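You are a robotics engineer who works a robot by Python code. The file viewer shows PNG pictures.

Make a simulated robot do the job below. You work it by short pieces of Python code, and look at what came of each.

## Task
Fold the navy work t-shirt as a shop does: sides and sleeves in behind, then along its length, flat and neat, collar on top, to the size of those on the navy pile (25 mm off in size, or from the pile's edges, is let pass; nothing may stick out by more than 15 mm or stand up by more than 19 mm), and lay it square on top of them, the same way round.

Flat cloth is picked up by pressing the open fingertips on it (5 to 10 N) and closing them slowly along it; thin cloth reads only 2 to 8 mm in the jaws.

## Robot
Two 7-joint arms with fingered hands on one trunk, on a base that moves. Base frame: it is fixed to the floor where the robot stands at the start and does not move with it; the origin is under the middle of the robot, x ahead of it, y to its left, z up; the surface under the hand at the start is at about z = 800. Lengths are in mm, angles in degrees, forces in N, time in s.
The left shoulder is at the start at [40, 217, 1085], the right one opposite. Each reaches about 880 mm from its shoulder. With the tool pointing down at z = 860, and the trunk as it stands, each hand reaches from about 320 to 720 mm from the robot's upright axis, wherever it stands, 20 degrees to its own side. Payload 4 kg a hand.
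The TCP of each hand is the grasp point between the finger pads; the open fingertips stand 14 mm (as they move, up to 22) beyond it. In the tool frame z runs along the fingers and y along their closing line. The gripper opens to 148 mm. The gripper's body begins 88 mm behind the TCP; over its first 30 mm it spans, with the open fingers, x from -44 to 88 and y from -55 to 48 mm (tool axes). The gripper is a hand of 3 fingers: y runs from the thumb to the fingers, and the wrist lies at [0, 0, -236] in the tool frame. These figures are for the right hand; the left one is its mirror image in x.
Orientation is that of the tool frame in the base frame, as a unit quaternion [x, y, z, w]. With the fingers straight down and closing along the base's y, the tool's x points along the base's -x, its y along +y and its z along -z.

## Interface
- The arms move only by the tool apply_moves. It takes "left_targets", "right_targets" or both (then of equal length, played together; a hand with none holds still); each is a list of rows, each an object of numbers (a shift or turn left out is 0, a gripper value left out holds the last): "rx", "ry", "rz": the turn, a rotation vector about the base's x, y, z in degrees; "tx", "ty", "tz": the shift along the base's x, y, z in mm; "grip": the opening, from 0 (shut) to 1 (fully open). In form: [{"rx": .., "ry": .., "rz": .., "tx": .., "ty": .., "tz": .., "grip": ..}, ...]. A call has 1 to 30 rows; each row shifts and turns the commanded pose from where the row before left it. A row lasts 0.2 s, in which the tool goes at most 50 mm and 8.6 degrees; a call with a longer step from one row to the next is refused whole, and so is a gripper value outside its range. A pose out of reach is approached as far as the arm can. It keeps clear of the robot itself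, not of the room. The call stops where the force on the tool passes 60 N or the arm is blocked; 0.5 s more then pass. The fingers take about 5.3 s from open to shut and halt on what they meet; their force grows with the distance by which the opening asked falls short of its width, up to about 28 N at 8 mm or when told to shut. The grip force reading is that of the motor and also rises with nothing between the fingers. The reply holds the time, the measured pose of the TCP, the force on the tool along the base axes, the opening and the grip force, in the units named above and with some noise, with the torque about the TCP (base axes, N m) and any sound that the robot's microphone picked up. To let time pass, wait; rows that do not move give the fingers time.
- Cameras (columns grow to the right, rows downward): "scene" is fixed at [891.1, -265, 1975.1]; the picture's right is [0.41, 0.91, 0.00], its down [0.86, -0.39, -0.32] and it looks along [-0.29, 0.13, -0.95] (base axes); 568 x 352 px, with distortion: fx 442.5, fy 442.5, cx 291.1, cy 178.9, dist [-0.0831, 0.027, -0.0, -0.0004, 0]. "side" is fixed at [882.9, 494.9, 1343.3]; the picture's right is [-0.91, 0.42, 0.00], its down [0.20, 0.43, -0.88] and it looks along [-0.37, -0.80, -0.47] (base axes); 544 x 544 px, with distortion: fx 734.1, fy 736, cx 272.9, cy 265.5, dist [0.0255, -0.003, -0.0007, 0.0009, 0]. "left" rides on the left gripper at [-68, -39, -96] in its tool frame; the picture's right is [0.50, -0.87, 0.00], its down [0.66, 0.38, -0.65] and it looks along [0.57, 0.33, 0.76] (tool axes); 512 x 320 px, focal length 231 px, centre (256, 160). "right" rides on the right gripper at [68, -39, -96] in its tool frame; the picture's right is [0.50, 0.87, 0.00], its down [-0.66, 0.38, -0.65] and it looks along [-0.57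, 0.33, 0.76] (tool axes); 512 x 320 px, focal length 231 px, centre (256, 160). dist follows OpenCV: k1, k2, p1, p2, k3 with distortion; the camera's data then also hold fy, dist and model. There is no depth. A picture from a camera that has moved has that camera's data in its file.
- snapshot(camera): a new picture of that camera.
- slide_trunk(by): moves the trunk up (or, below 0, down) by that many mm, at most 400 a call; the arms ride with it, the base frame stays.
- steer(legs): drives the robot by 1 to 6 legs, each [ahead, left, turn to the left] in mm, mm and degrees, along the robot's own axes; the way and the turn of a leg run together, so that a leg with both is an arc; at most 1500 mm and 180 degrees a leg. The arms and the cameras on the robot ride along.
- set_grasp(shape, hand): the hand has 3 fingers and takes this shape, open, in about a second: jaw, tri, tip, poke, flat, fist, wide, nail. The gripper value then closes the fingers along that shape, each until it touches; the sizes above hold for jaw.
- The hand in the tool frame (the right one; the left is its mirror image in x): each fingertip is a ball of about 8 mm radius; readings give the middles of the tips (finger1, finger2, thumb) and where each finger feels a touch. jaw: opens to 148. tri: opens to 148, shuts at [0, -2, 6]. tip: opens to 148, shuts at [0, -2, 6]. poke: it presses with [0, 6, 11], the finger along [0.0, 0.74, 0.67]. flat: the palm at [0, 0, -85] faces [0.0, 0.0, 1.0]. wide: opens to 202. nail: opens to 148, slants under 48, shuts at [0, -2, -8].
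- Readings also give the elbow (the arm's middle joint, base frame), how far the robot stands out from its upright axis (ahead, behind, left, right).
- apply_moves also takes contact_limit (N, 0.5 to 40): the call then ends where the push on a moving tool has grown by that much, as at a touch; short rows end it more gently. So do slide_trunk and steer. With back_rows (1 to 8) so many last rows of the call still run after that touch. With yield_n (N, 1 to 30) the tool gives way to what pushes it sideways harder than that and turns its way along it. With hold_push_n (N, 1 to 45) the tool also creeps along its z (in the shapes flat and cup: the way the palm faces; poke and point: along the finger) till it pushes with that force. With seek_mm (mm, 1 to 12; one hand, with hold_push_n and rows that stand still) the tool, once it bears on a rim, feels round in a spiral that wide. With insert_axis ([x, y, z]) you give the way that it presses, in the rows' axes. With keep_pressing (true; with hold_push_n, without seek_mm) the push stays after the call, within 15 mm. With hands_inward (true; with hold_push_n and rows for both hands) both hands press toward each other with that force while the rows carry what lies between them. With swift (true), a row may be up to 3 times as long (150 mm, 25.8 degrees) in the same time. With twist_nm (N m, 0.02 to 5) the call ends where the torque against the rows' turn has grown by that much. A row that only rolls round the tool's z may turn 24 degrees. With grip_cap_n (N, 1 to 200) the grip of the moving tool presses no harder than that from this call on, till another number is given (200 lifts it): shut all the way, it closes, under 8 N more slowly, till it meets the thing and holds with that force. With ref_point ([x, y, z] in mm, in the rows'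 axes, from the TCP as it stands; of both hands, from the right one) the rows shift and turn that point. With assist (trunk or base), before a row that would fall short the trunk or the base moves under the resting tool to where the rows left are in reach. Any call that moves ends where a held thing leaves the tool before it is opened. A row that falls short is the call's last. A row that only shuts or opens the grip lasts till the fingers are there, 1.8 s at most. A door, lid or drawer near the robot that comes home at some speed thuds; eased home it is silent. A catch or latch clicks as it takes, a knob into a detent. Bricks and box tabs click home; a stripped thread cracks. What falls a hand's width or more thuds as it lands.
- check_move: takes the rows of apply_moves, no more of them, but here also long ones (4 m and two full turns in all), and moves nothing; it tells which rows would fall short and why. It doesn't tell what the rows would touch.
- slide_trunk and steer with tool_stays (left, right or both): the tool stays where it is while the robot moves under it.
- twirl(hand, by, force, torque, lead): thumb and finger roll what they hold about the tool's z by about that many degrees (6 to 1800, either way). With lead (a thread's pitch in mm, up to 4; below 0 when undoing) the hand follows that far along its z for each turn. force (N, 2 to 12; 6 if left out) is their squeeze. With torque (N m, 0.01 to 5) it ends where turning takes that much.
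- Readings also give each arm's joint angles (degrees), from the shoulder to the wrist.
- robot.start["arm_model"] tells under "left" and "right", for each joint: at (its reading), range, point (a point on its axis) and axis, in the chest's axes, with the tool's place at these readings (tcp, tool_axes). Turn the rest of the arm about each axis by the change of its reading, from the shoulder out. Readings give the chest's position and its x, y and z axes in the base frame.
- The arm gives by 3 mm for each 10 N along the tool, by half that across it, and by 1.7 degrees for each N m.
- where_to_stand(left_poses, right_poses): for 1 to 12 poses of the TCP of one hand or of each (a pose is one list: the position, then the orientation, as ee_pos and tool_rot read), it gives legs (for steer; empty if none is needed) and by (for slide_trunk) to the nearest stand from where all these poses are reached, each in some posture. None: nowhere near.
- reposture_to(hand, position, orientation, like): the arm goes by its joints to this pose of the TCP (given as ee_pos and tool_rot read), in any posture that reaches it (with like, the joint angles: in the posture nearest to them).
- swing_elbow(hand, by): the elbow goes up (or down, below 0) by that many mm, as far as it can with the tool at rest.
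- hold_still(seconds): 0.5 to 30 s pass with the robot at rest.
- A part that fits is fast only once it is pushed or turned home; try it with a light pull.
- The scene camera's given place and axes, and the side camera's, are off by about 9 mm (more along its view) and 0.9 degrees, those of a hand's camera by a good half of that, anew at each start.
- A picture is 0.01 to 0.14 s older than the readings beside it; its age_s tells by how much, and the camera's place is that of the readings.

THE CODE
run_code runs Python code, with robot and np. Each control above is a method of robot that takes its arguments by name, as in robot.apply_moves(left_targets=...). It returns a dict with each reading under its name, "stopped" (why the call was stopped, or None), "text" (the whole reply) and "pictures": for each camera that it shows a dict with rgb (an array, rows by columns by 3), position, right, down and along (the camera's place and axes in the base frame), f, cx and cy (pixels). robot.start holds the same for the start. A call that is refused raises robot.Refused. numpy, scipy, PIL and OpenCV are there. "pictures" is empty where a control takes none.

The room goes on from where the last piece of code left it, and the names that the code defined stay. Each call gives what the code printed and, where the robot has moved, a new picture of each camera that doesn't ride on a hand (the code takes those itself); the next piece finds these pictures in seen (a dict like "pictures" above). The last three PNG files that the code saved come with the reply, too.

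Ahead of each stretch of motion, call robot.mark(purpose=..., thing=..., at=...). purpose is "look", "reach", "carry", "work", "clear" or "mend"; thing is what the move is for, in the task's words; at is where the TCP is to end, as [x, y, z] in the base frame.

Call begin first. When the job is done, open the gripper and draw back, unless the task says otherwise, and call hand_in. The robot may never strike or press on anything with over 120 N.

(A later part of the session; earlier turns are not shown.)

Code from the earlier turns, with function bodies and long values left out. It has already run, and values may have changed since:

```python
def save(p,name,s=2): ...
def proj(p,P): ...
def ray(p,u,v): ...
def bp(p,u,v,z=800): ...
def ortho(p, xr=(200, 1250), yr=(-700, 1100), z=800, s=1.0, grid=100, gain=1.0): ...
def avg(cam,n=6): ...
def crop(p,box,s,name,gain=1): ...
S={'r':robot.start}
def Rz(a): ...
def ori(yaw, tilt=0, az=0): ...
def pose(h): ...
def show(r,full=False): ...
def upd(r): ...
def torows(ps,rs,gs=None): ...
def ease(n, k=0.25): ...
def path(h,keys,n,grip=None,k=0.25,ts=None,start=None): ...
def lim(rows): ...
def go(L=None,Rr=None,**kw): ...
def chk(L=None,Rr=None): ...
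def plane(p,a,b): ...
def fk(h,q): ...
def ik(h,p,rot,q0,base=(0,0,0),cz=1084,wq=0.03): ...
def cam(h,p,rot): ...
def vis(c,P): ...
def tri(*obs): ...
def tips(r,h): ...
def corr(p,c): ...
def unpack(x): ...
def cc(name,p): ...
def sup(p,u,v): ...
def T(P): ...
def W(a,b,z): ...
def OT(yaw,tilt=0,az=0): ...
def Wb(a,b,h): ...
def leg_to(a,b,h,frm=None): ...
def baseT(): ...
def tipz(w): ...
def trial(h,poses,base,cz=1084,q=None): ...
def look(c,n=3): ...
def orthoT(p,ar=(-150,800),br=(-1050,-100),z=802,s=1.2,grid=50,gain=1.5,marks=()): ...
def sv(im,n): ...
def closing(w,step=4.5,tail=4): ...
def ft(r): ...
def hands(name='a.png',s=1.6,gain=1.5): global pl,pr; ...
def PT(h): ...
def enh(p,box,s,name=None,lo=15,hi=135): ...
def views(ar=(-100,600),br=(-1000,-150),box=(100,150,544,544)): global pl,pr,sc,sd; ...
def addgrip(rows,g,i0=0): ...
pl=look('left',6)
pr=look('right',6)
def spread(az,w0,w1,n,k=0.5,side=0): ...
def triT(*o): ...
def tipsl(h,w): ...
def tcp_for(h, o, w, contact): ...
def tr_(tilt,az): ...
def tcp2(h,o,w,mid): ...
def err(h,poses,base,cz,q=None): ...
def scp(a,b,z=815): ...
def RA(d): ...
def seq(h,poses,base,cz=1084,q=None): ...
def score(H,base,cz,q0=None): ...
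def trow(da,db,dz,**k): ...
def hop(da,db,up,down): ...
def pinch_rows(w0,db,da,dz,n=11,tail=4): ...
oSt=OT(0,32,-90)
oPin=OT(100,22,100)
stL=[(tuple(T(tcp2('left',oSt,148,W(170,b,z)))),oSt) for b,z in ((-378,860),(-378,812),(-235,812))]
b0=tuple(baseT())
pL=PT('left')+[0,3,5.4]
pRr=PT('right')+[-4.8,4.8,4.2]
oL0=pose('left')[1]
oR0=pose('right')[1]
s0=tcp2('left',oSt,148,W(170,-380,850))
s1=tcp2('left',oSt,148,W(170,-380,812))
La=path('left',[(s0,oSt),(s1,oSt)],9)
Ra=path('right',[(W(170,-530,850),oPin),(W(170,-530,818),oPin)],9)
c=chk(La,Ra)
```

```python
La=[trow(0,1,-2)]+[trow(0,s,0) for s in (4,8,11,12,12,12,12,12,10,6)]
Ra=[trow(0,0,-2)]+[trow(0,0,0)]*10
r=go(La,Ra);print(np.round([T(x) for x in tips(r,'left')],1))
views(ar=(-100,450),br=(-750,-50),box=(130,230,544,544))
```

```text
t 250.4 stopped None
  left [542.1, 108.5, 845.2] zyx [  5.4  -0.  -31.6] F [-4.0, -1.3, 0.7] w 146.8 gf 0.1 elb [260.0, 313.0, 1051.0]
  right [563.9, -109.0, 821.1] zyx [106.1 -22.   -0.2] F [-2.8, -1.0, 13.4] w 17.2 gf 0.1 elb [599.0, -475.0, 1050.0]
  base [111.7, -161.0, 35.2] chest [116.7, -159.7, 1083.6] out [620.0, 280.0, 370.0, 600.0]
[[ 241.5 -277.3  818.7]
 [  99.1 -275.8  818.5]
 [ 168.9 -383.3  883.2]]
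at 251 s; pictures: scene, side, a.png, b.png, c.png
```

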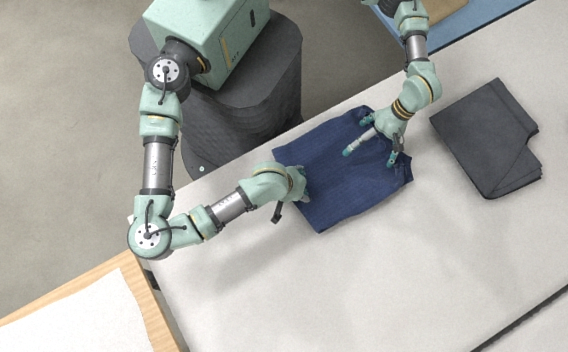

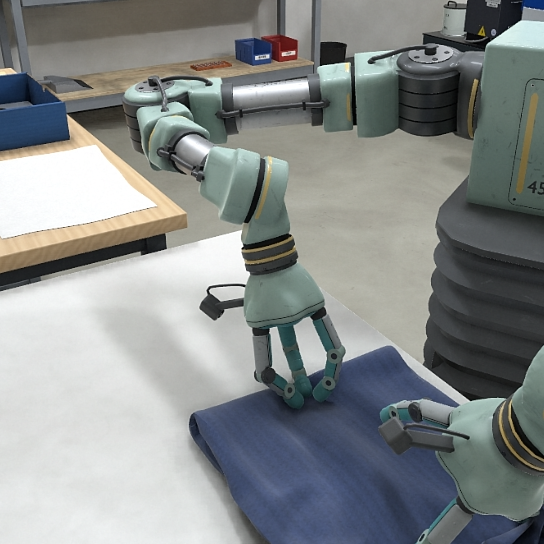

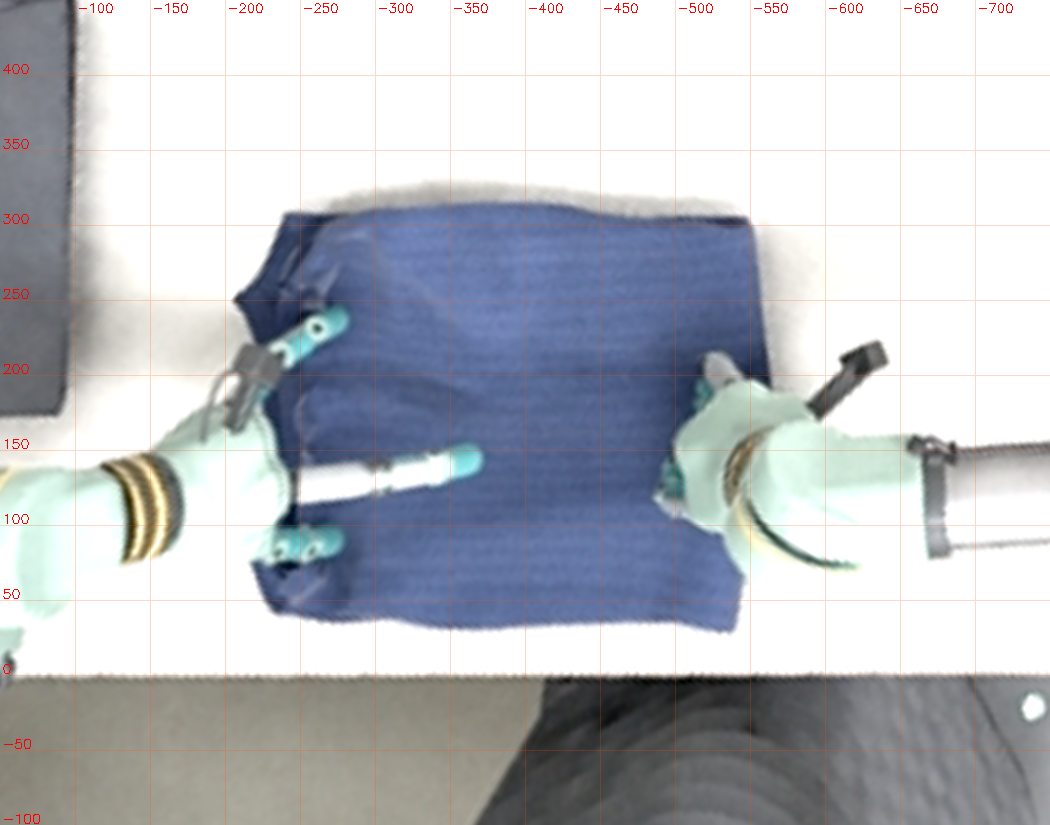

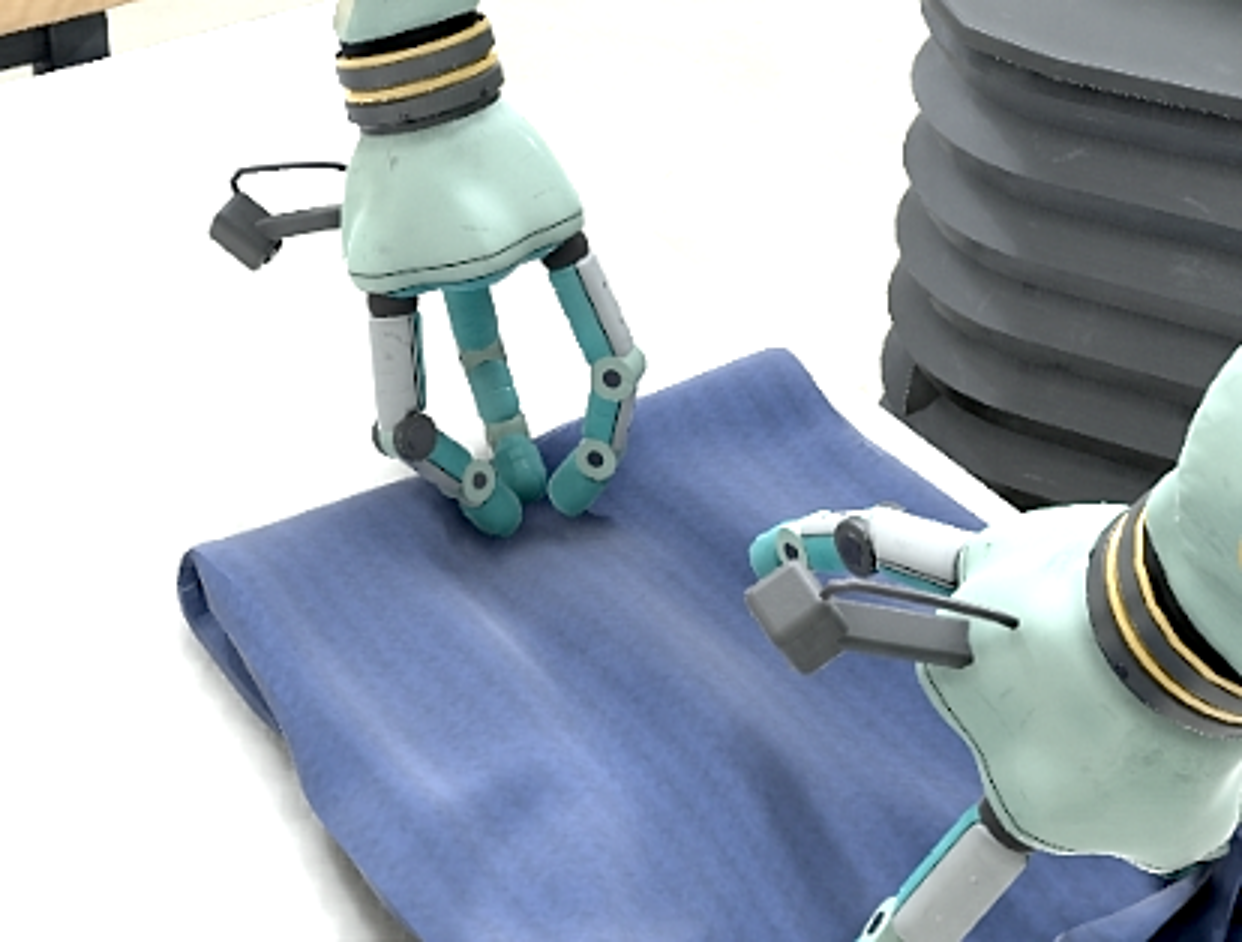

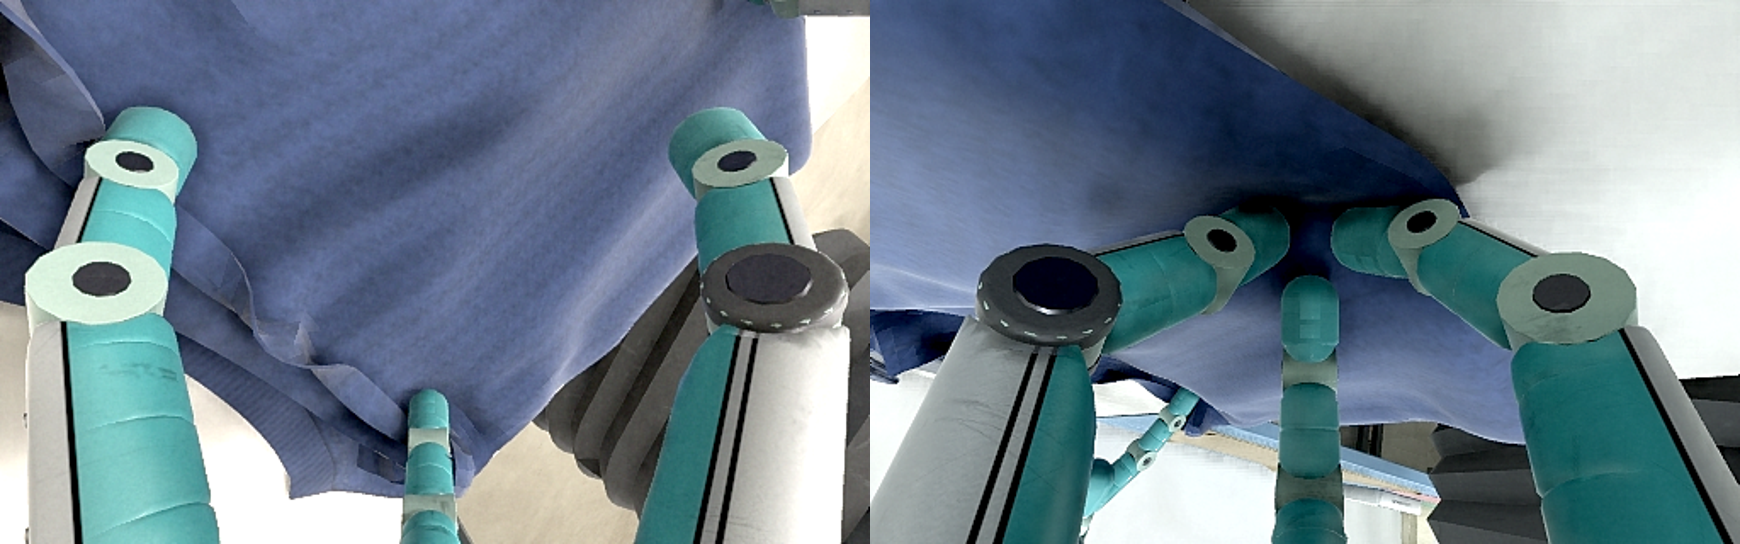

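```python
La=[trow(0,s,z) for s,z in ((5,1),(9,1),(11,1),(11,1),(10,3),(8,12),(5,22),(0,22),(0,10))]
Ra=[trow(0,0,0)]*5+[trow(0,0,8),trow(0,-6,22),trow(0,-12,24),trow(0,-8,12)]
r=go(La,Ra)
views(ar=(-100,450),br=(-750,-50),box=(130,230,544,544))
```

```text
t 253.2 stopped None
  left [536.3, 167.3, 918.2] zyx [  5.2  -0.2 -31.6] F [-4.0, -0.2, -1.5] w 146.8 gf 0.1 elb [244.0, 328.0, 1101.0]
  right [565.9, -135.7, 882.1] zyx [106. -22.  -0.] F [-1.8, -1.9, 2.8] w 16.8 gf 0.1 elb [587.0, -501.0, 1080.0]
  base [111.7, -161.1, 35.2] chest [117.8, -159.5, 1084.3] out [650.0, 280.0, 390.0, 620.0]
at 253 s; pictures: scene, side, a.png, b.png, c.png
```

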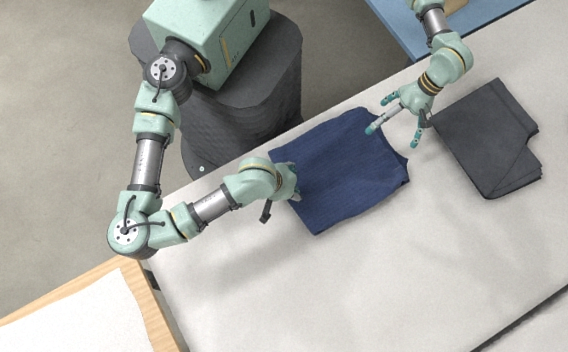

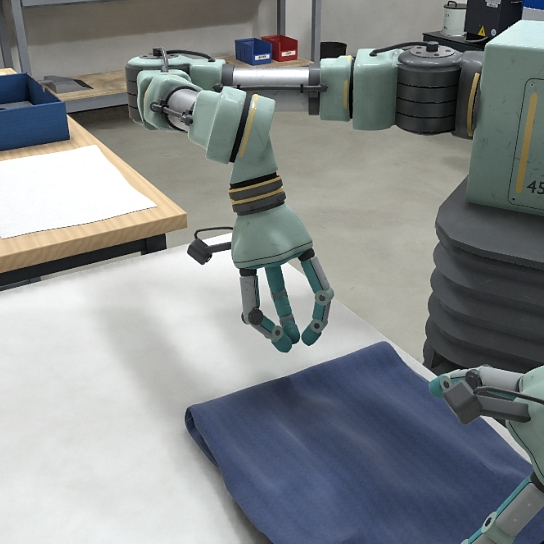

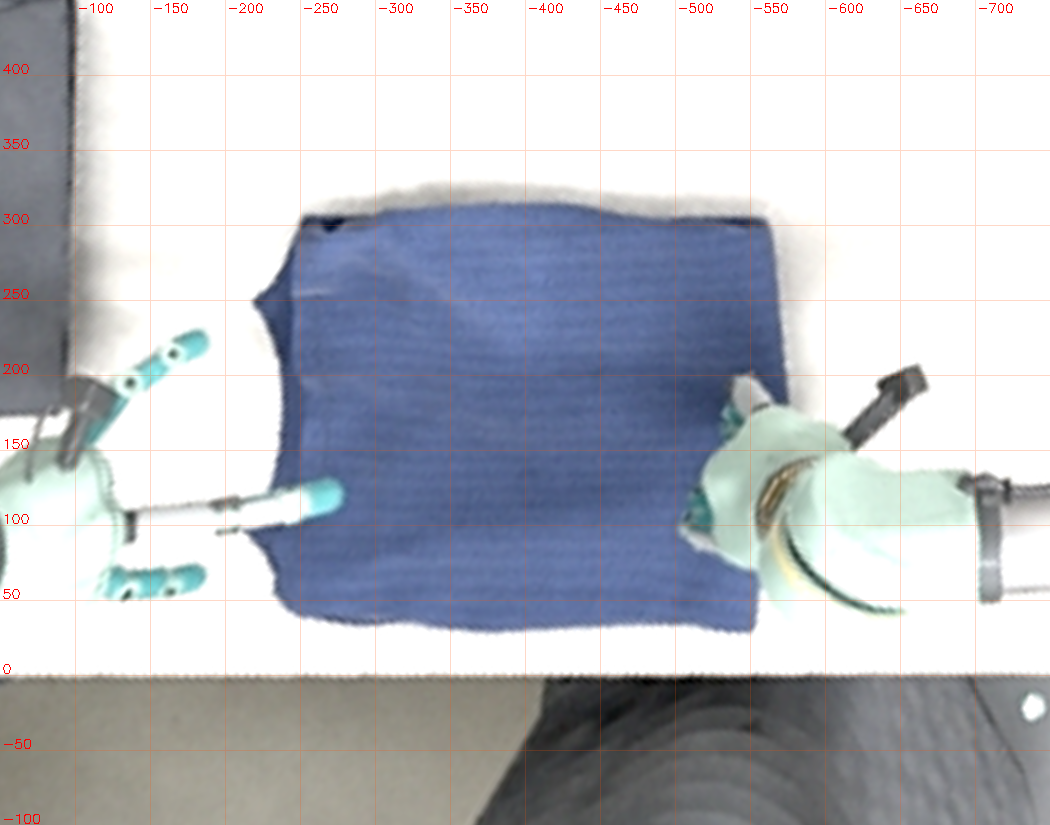

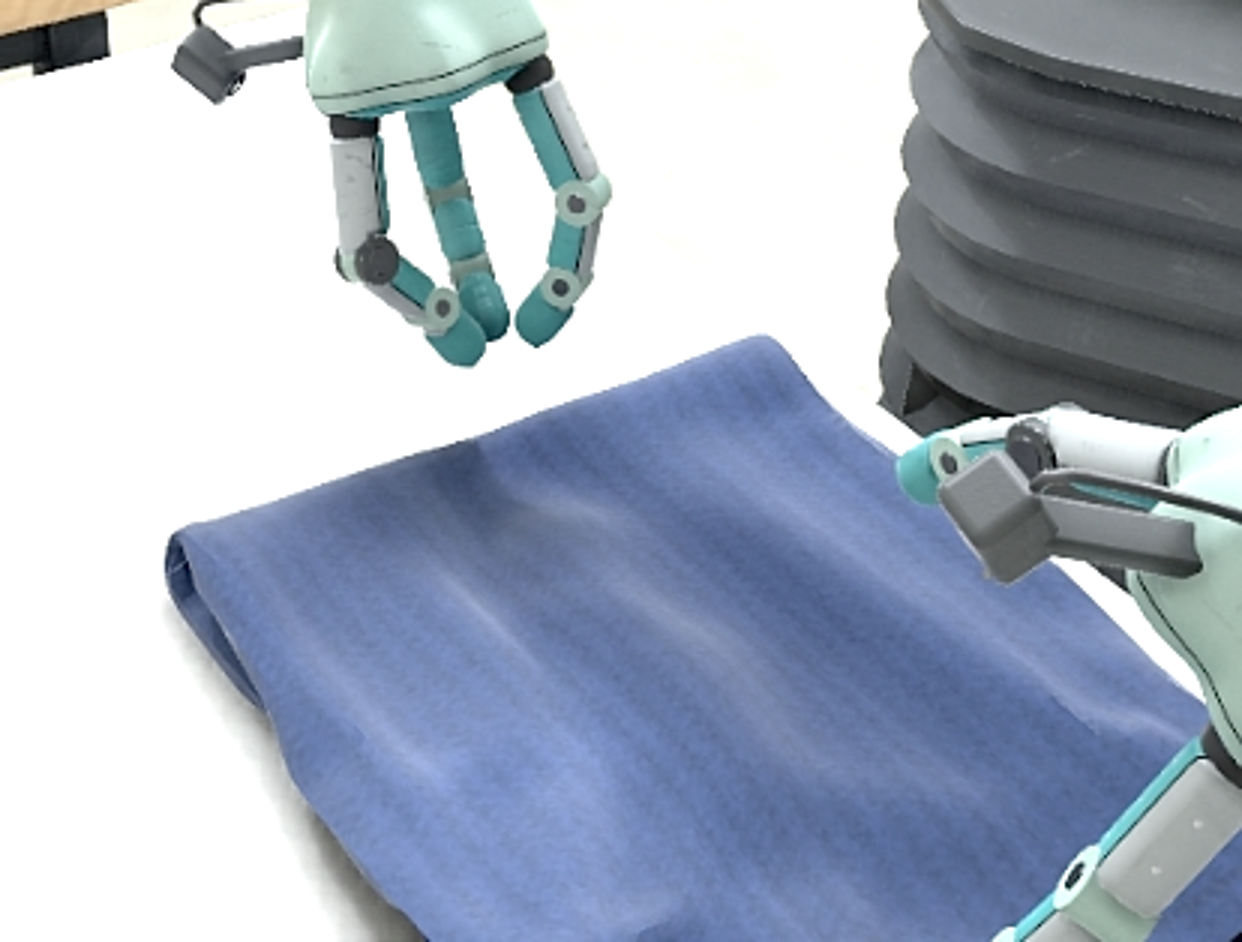

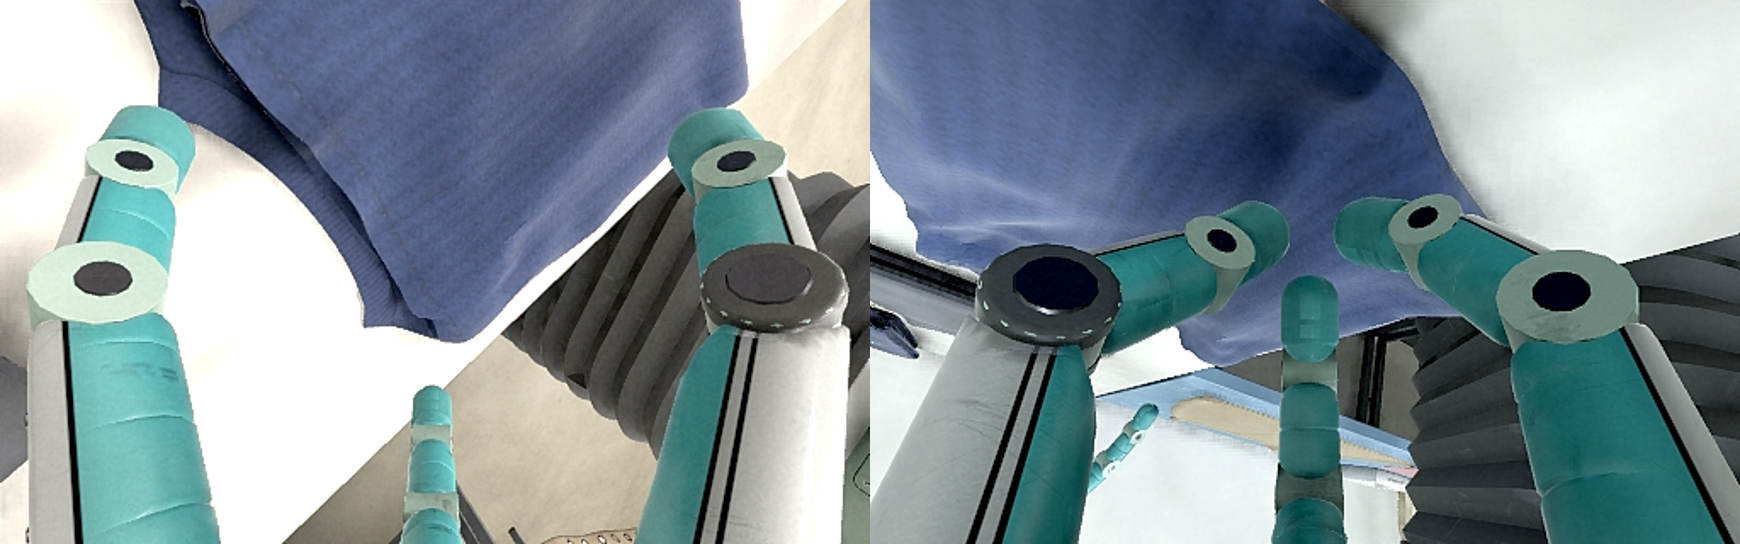

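```python
oG=RA(8)*OT(90,22,0)
gL=(55,-545);gR=(279,-553)
pLh=tcp2('left',oG,44,W(*gL,846));pRh=tcp2('right',oG,44,W(*gR,846))
robot.mark(purpose='reach',thing='navy work t-shirt',at=[float(x) for x in pLh])
La=addgrip(path('left',[(W(85,-450,915),RA(0)*OT(70,18,-20)),(pLh,oG)],20),44/148)
Ra=addgrip(path('right',[(pRh+[-15,0,22],oG),(pRh,oG)],12),44/148);Ra+=[trow(0,0,0)]*8
print(lim(La),lim(Ra));c=chk(La,Ra)
if 'every row is in reach' in c['text']:
    r=go(La,Ra)
    views(ar=(-100,450),br=(-750,-50),box=(130,230,544,544))
    tl=[T(x) for x in tips(S['r'],'left')];tr=[T(x) for x in tips(S['r'],'right')];print(np.round(tl),np.round(tr))
    sv(np.hstack([orthoT(pl,(0,150),(-610,-470),z=815,s=5,grid=10,gain=1.8,marks=tl),orthoT(pr,(190,340),(-610,-470),z=815,s=5,grid=10,gain=1.5,marks=tr)]),'d.png')
```

```text
(np.float64(26.8), np.float64(5.7)) (np.float64(13.8), np.float64(3.6))
every row is in reach
left fingertips at the last pose, as now bent (base frame): [[420.0, -68.0, 854.0], [434.0, -208.0, 834.0], [541.0, -133.0, 890.0]]
right fingertips at the last pose, as now bent (base frame): [[683.0, -137.0, 854.0], [680.0, -108.0, 859.0], [704.0, -121.0, 865.0]]
t 258.0 stopped None
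  left [462.3, -136.8, 864.8] zyx [ 95.9  -8.2 -21.9] F [0.1, 1.9, 4.2] w 45.2 gf 0.0 elb [379.0, 98.0, 1128.0]
  right [686.8, -123.1, 864.9] zyx [ 95.7  -8.1 -22.1] F [-1.1, -2.3, 3.5] w 43.6 gf 0.1 elb [615.0, -441.0, 1091.0]
  base [111.7, -161.1, 35.2] chest [118.1, -160.9, 1084.7] out [530.0, 280.0, 280.0, 590.0]
[[  54. -519.  858.]
 [  54. -571.  851.]
 [  96. -547.  871.]] [[ 280. -579.  851.]
 [ 280. -528.  858.]
 [ 321. -556.  870.]]
at 258 s; pictures: scene, side, b.png, c.png, d.png
```

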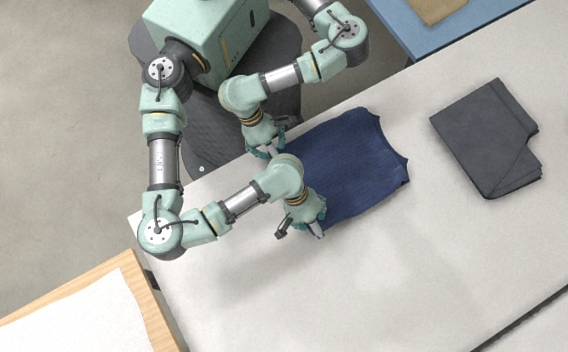

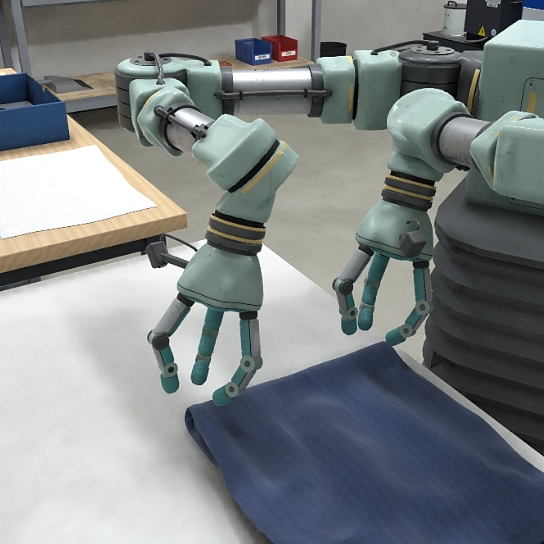

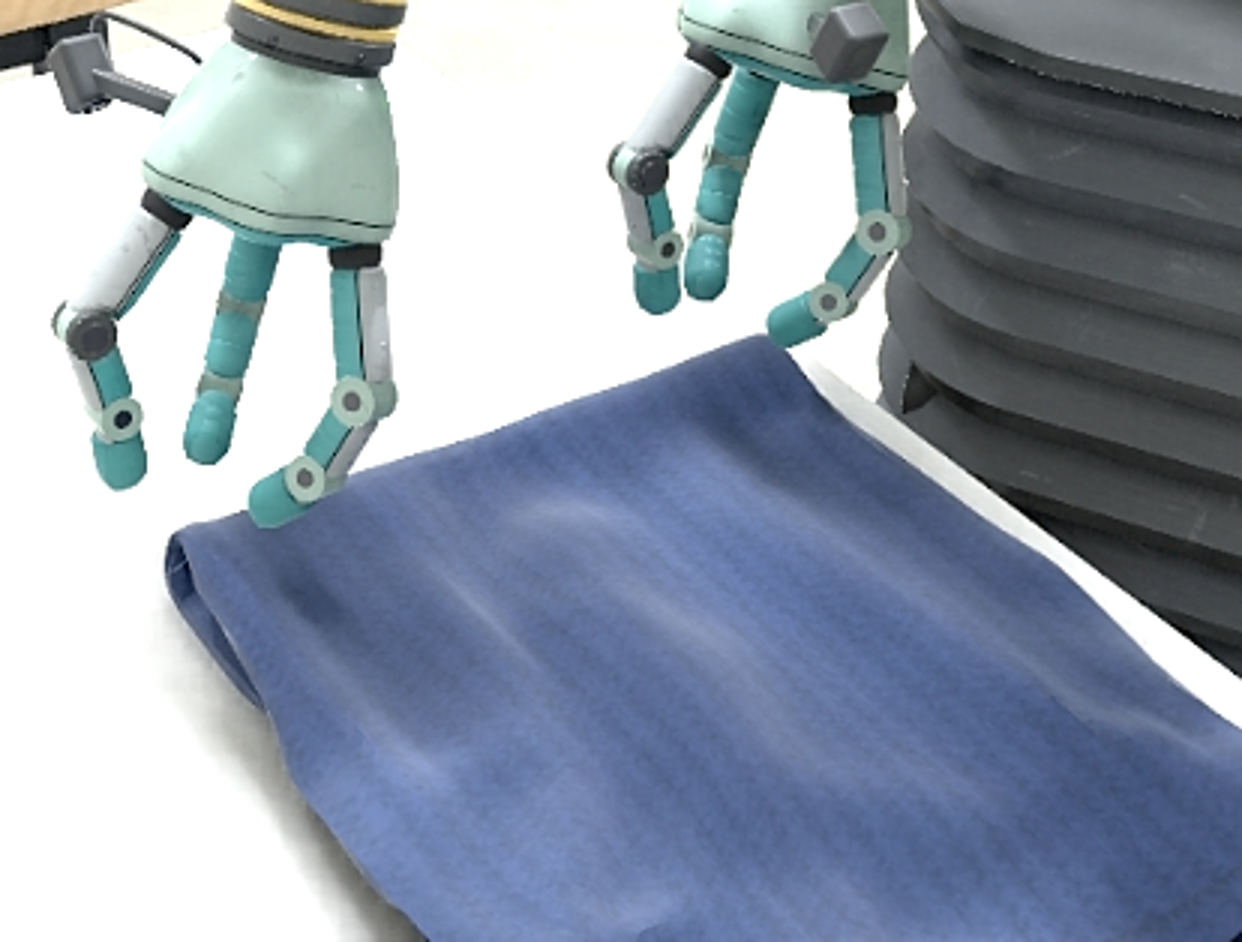

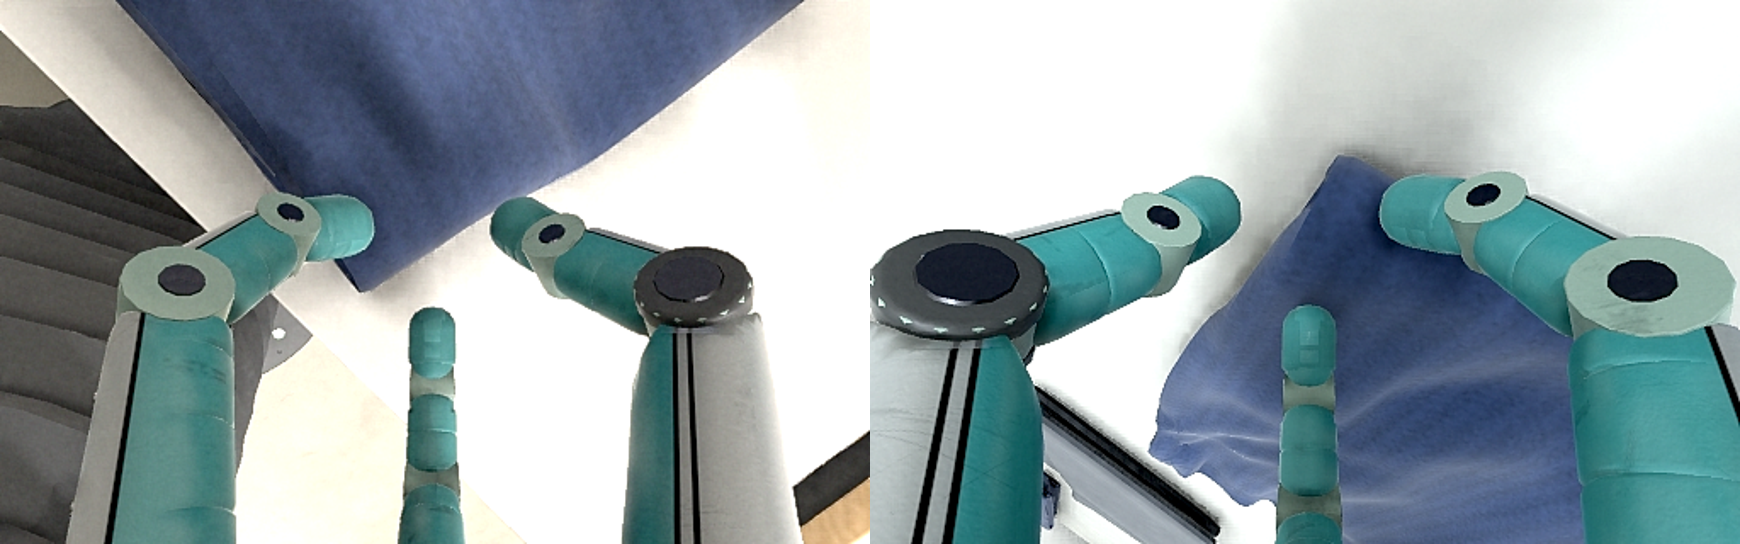

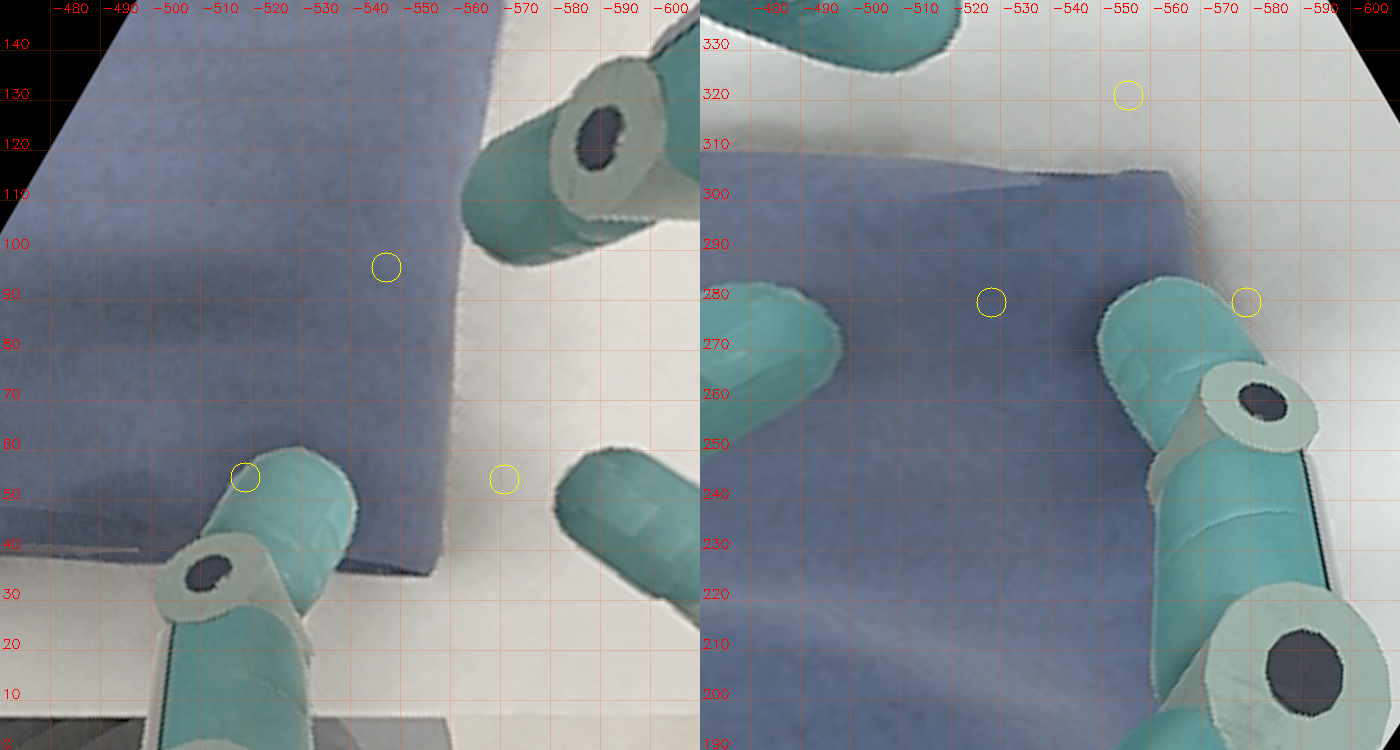

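```python
oG=RA(5)*OT(90,22,0)
gL=(57,-550);gR=(280,-561)
La=path('left',[(tcp2('left',oG,44,W(*gL,830)),oG),(tcp2('left',oG,44,W(*gL,803.5)),oG)],8)+[trow(0,0,0)]*2
Ra=path('right',[(tcp2('right',oG,44,W(*gR,830)),oG),(tcp2('right',oG,44,W(*gR,803.5)),oG)],8)+[trow(0,0,0)]*2
r=go(La,Ra);ft(r)
print(np.round([T(x) for x in tips(r,'left')],1),np.round([T(x) for x in tips(r,'right')],1))
views(ar=(-100,450),br=(-750,-50),box=(130,250,450,480))
```

```text
t 260.6 stopped None
  left [464.4, -141.2, 824.1] zyx [ 95.5  -4.9 -22.3] F [0.1, 1.8, 8.2] w 44.6 gf 0.2 elb [380.0, 106.0, 1092.0]
  right [687.3, -129.6, 824.8] zyx [ 95.3  -5.4 -21.8] F [-2.3, -1.8, 9.0] w 43.9 gf 0.1 elb [617.0, -436.0, 1073.0]
  base [111.7, -161.1, 35.2] chest [117.1, -161.0, 1084.7] out [530.0, 280.0, 280.0, 580.0]
['left_finger_force: 0.2', 'left_fingertips: [[-25.5, 14.6, 4.9], [25.8, 15.4, 4.9], [-0.3, -30.3, 5.1]]', 'right_finger_force: 0.1', 'right_fingertips: [[26.1, 14.9, 5.5], [-25.4, 13.9, 6.9], [0.1, -29.5, 6.2]]']
[[  56.5 -525.1  816.2]
 [  55.7 -576.2  811.6]
 [  98.1 -551.7  830.9]] [[ 279.2 -586.4  811.7]
 [ 280.8 -535.1  815.7]
 [ 320.7 -562.2  830. ]]
at 261 s; pictures: scene, side, a.png, b.png, c.png
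```

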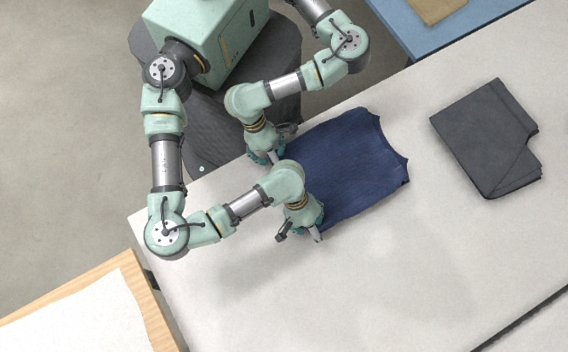

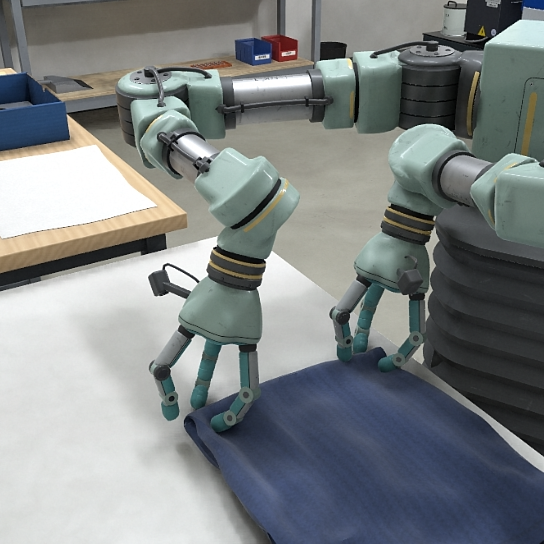

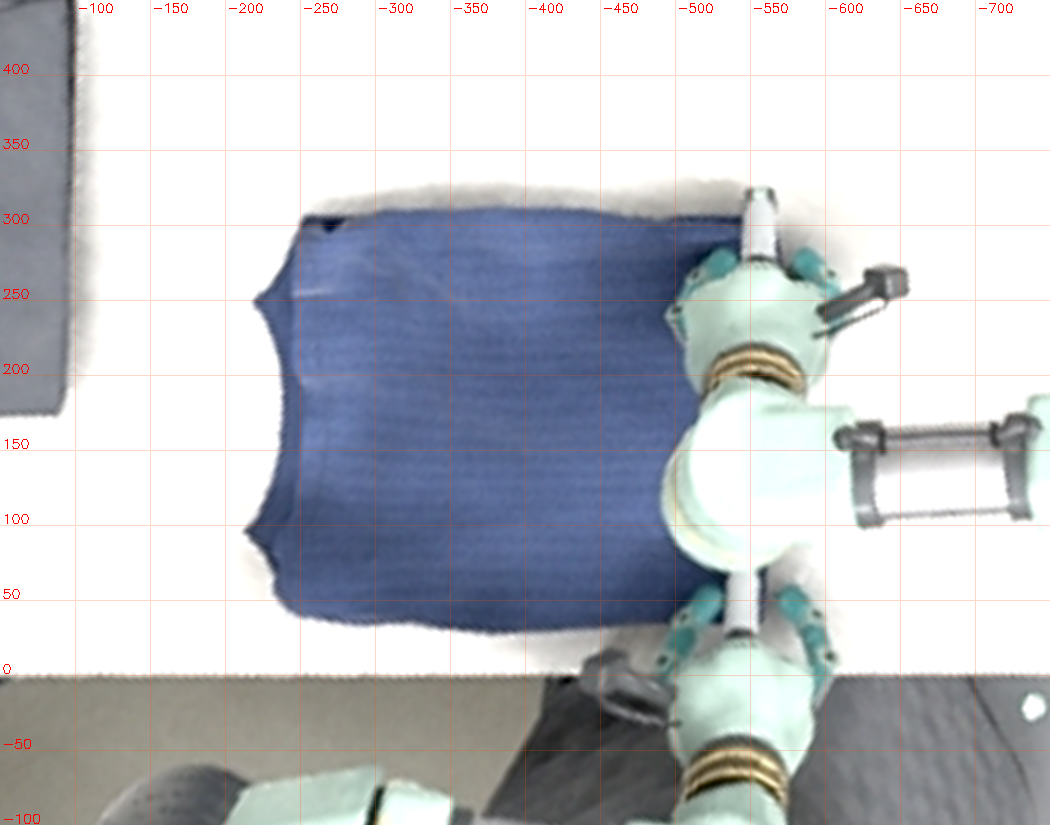

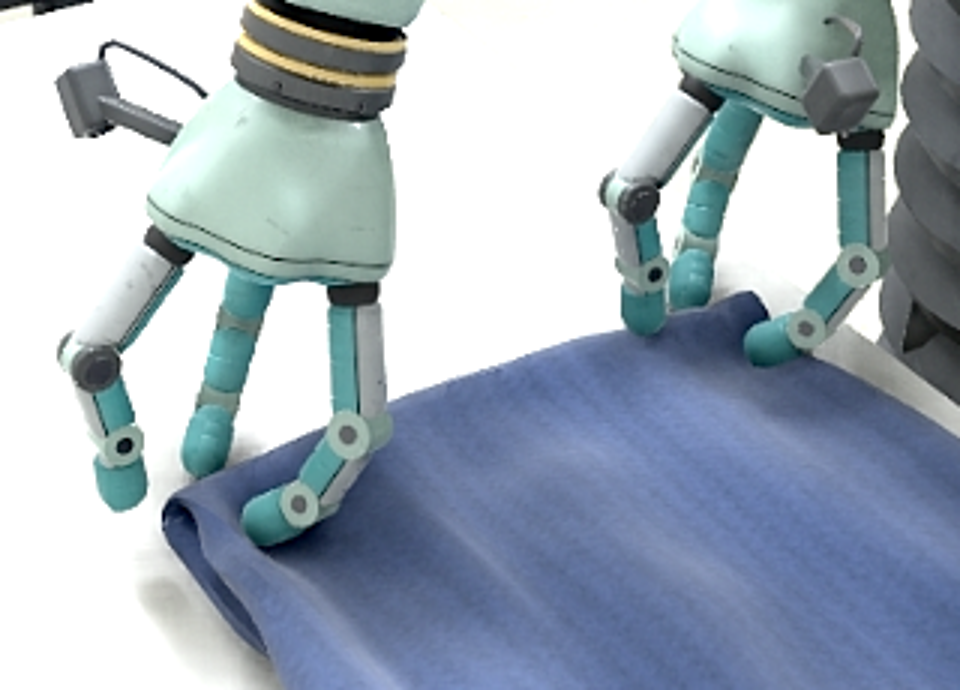

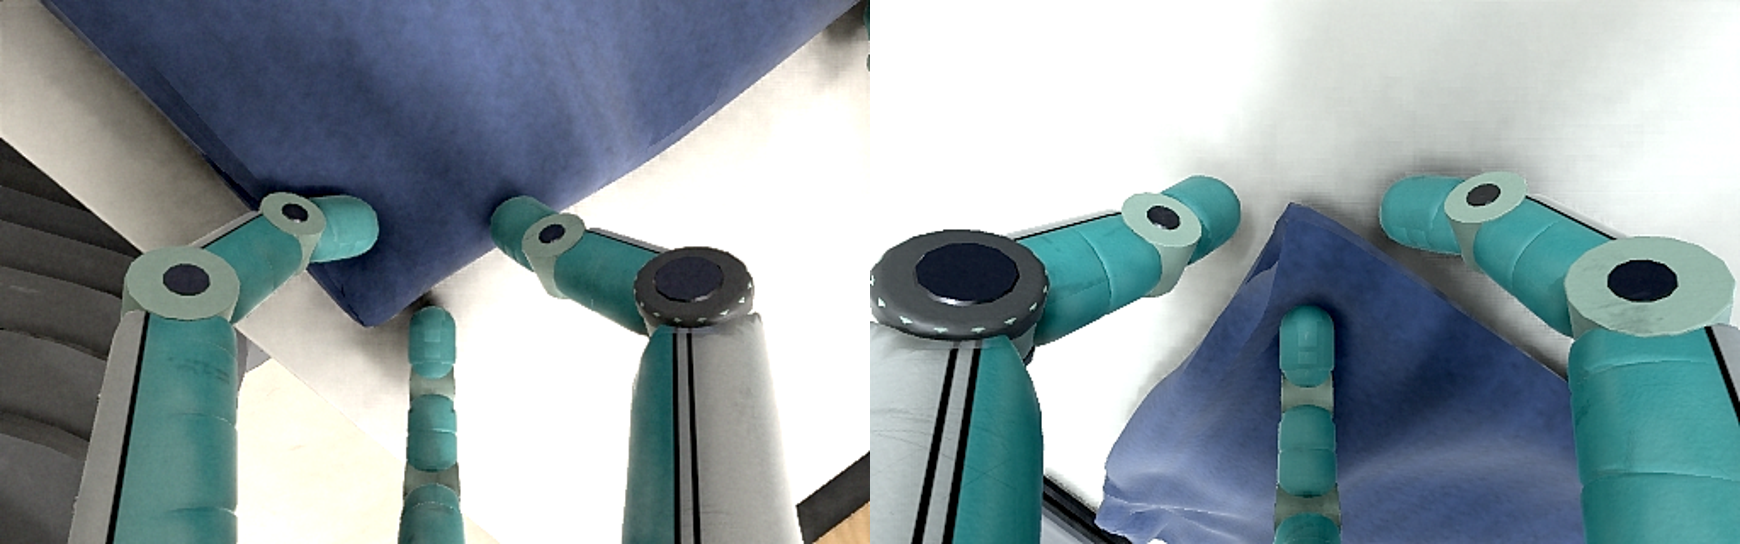

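```python
robot.mark(purpose='work',thing='navy work t-shirt',at=[float(x) for x in W(60,-537,820)])
La=pinch_rows(44,13,-7,-3.0,n=8);Ra=pinch_rows(44,13,-7,-2.5,n=8)
r=go(La,Ra,hold_push_n=11,insert_axis=[0,0,-1]); ft(r)
print(PT('left'),PT('right'))
views(ar=(-100,450),br=(-750,-50),box=(130,250,450,480))
```

```text
t 263.6 stopped None
  left [457.2, -129.7, 818.2] zyx [ 95.3  -4.8 -22.5] F [2.6, 1.4, 11.6] w 14.2 gf 28.5 elb [378.0, 118.0, 1089.0]
  right [679.6, -117.9, 817.4] zyx [ 95.3  -5.3 -21.9] F [-2.4, -3.8, 10.9] w 18.8 gf 28.0 elb [621.0, -422.0, 1069.0]
  base [111.7, -161.1, 35.2] chest [117.0, -161.3, 1084.7] out [520.0, 280.0, 280.0, 580.0]
['left_finger_force: 28.5', 'left_fingertips: [[-8.2, 4.4, 2.1], [6.1, -3.5, 0.4], [0.1, -9.3, 4.0]]', 'right_finger_force: 28.0', 'right_fingertips: [[8.0, 2.6, 1.1], [-7.8, 1.1, 0.7], [0.4, -8.5, 2.1]]']
[  62.0393135  -539.27310076  818.2       ] [ 284.53410063 -549.12549647  817.4       ]
at 264 s; pictures: scene, side, a.png, b.png, c.png
```

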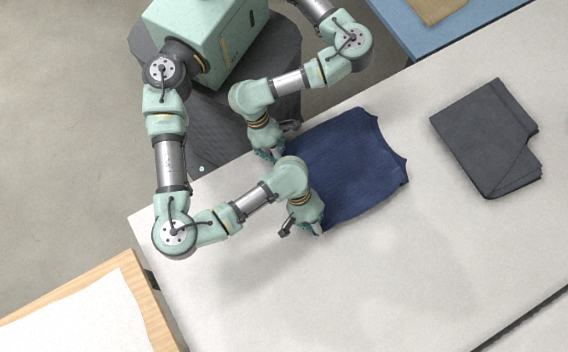

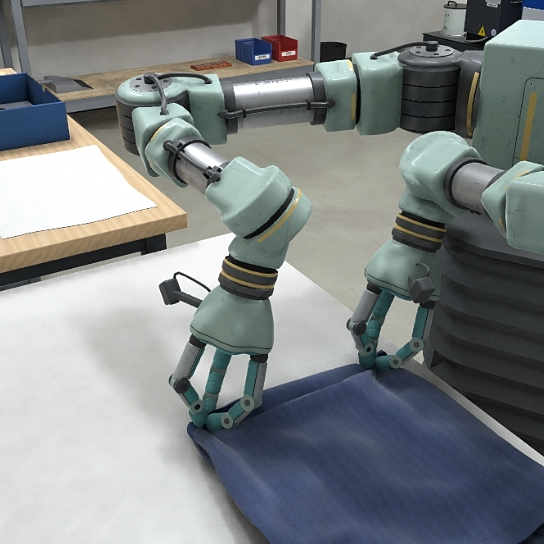

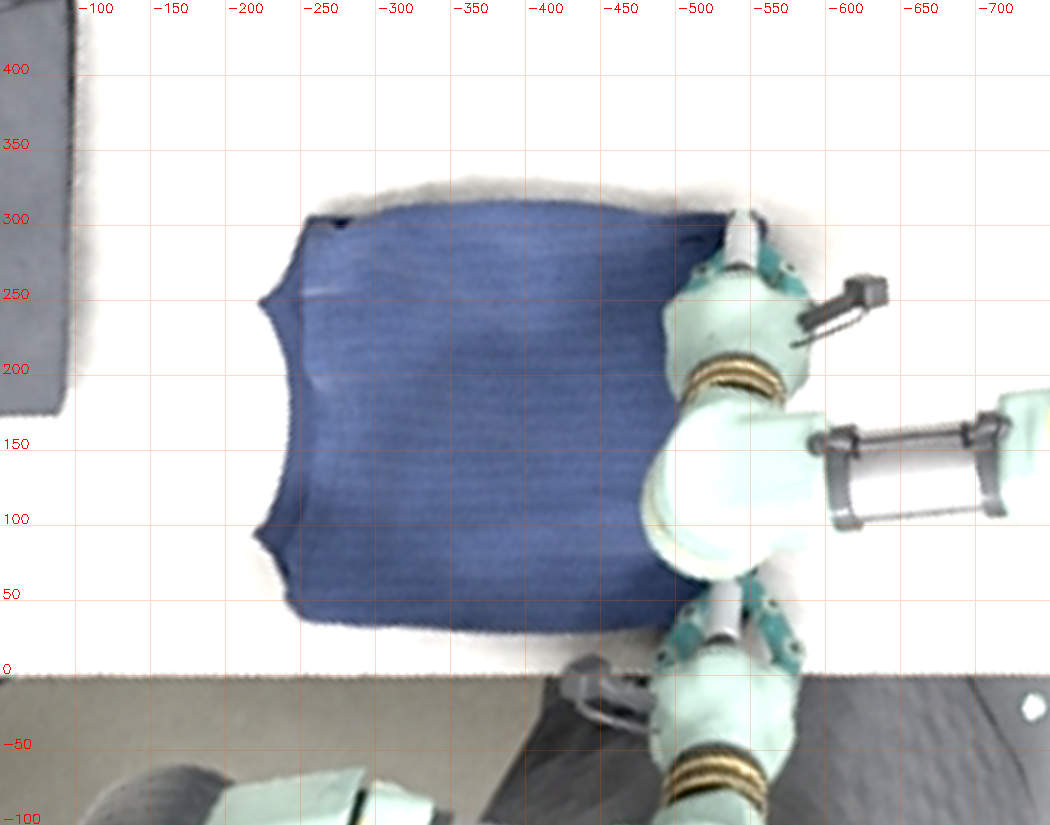

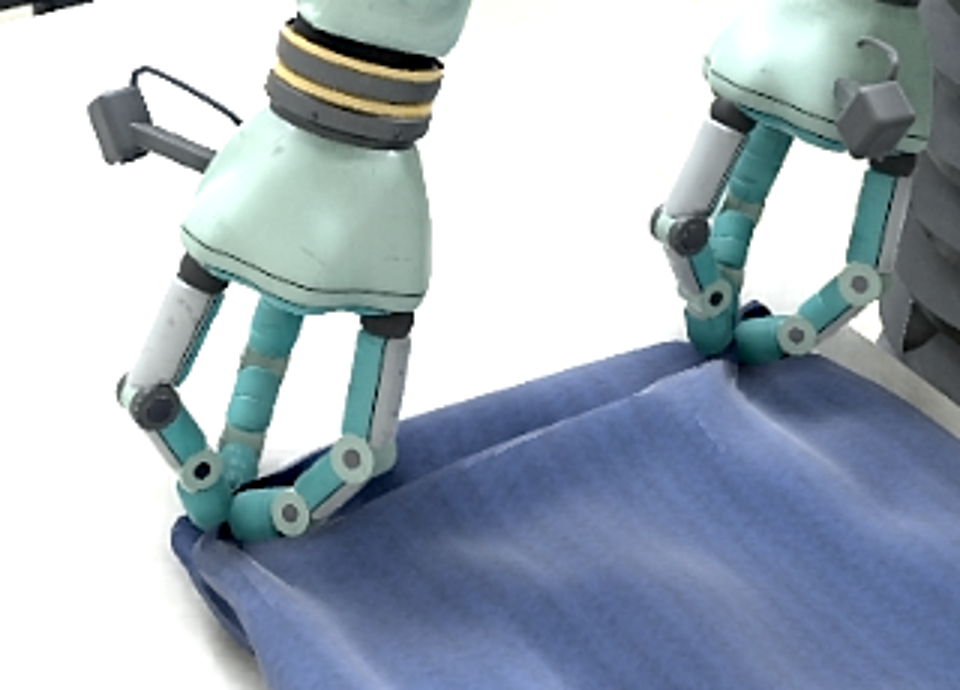

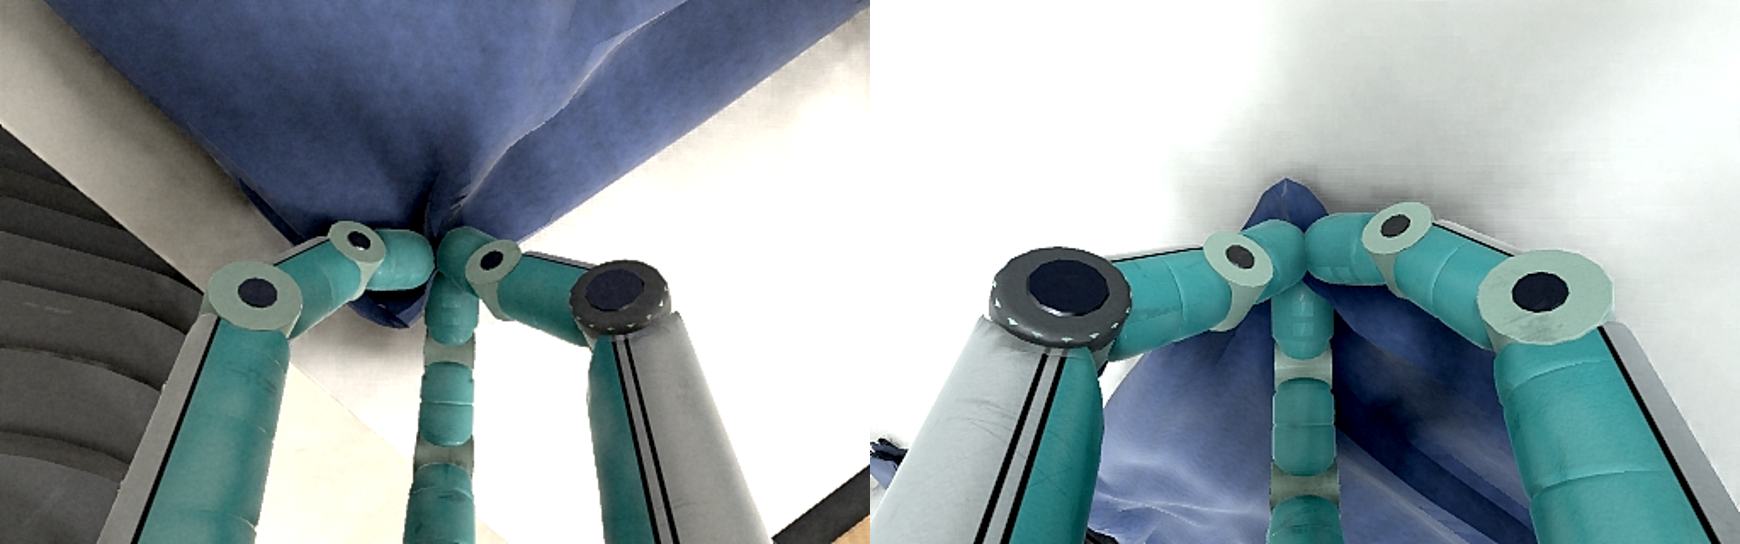

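```python
robot.mark(purpose='carry',thing='navy work t-shirt',at=[float(x) for x in W(62,-520,865)])
La=[trow(0,b,z) for b,z in ((0,4),(2,9),(5,12),(6,12),(4,8),(1,3))];Ra=[dict(x) for x in La]
r=go(La,Ra); ft(r)
views(ar=(-100,450),br=(-750,-50),box=(130,230,480,480))
```

```text
t 265.3 stopped None
  left [455.2, -110.7, 863.3] zyx [ 95.5  -4.8 -22.4] F [0.4, 1.7, 3.6] w 14.2 gf 28.0 elb [371.0, 138.0, 1122.0]
  right [677.5, -100.4, 862.2] zyx [ 95.3  -5.1 -21.6] F [-2.5, -2.5, 3.1] w 16.8 gf 28.0 elb [626.0, -405.1, 1093.0]
  base [111.7, -161.1, 35.2] chest [118.0, -160.5, 1084.6] out [530.0, 280.0, 280.0, 560.0]
['left_finger_force: 28.0', 'left_fingertips: [[-7.3, 4.0, 1.8], [6.1, -3.5, 0.4], [0.1, -9.3, 4.0]]', 'right_finger_force: 28.0', 'right_fingertips: [[7.8, 2.7, 2.4], [-7.8, 1.1, 0.7], [0.4, -8.5, 2.1]]']
at 265 s; pictures: scene, side, a.png, b.png, c.png
```

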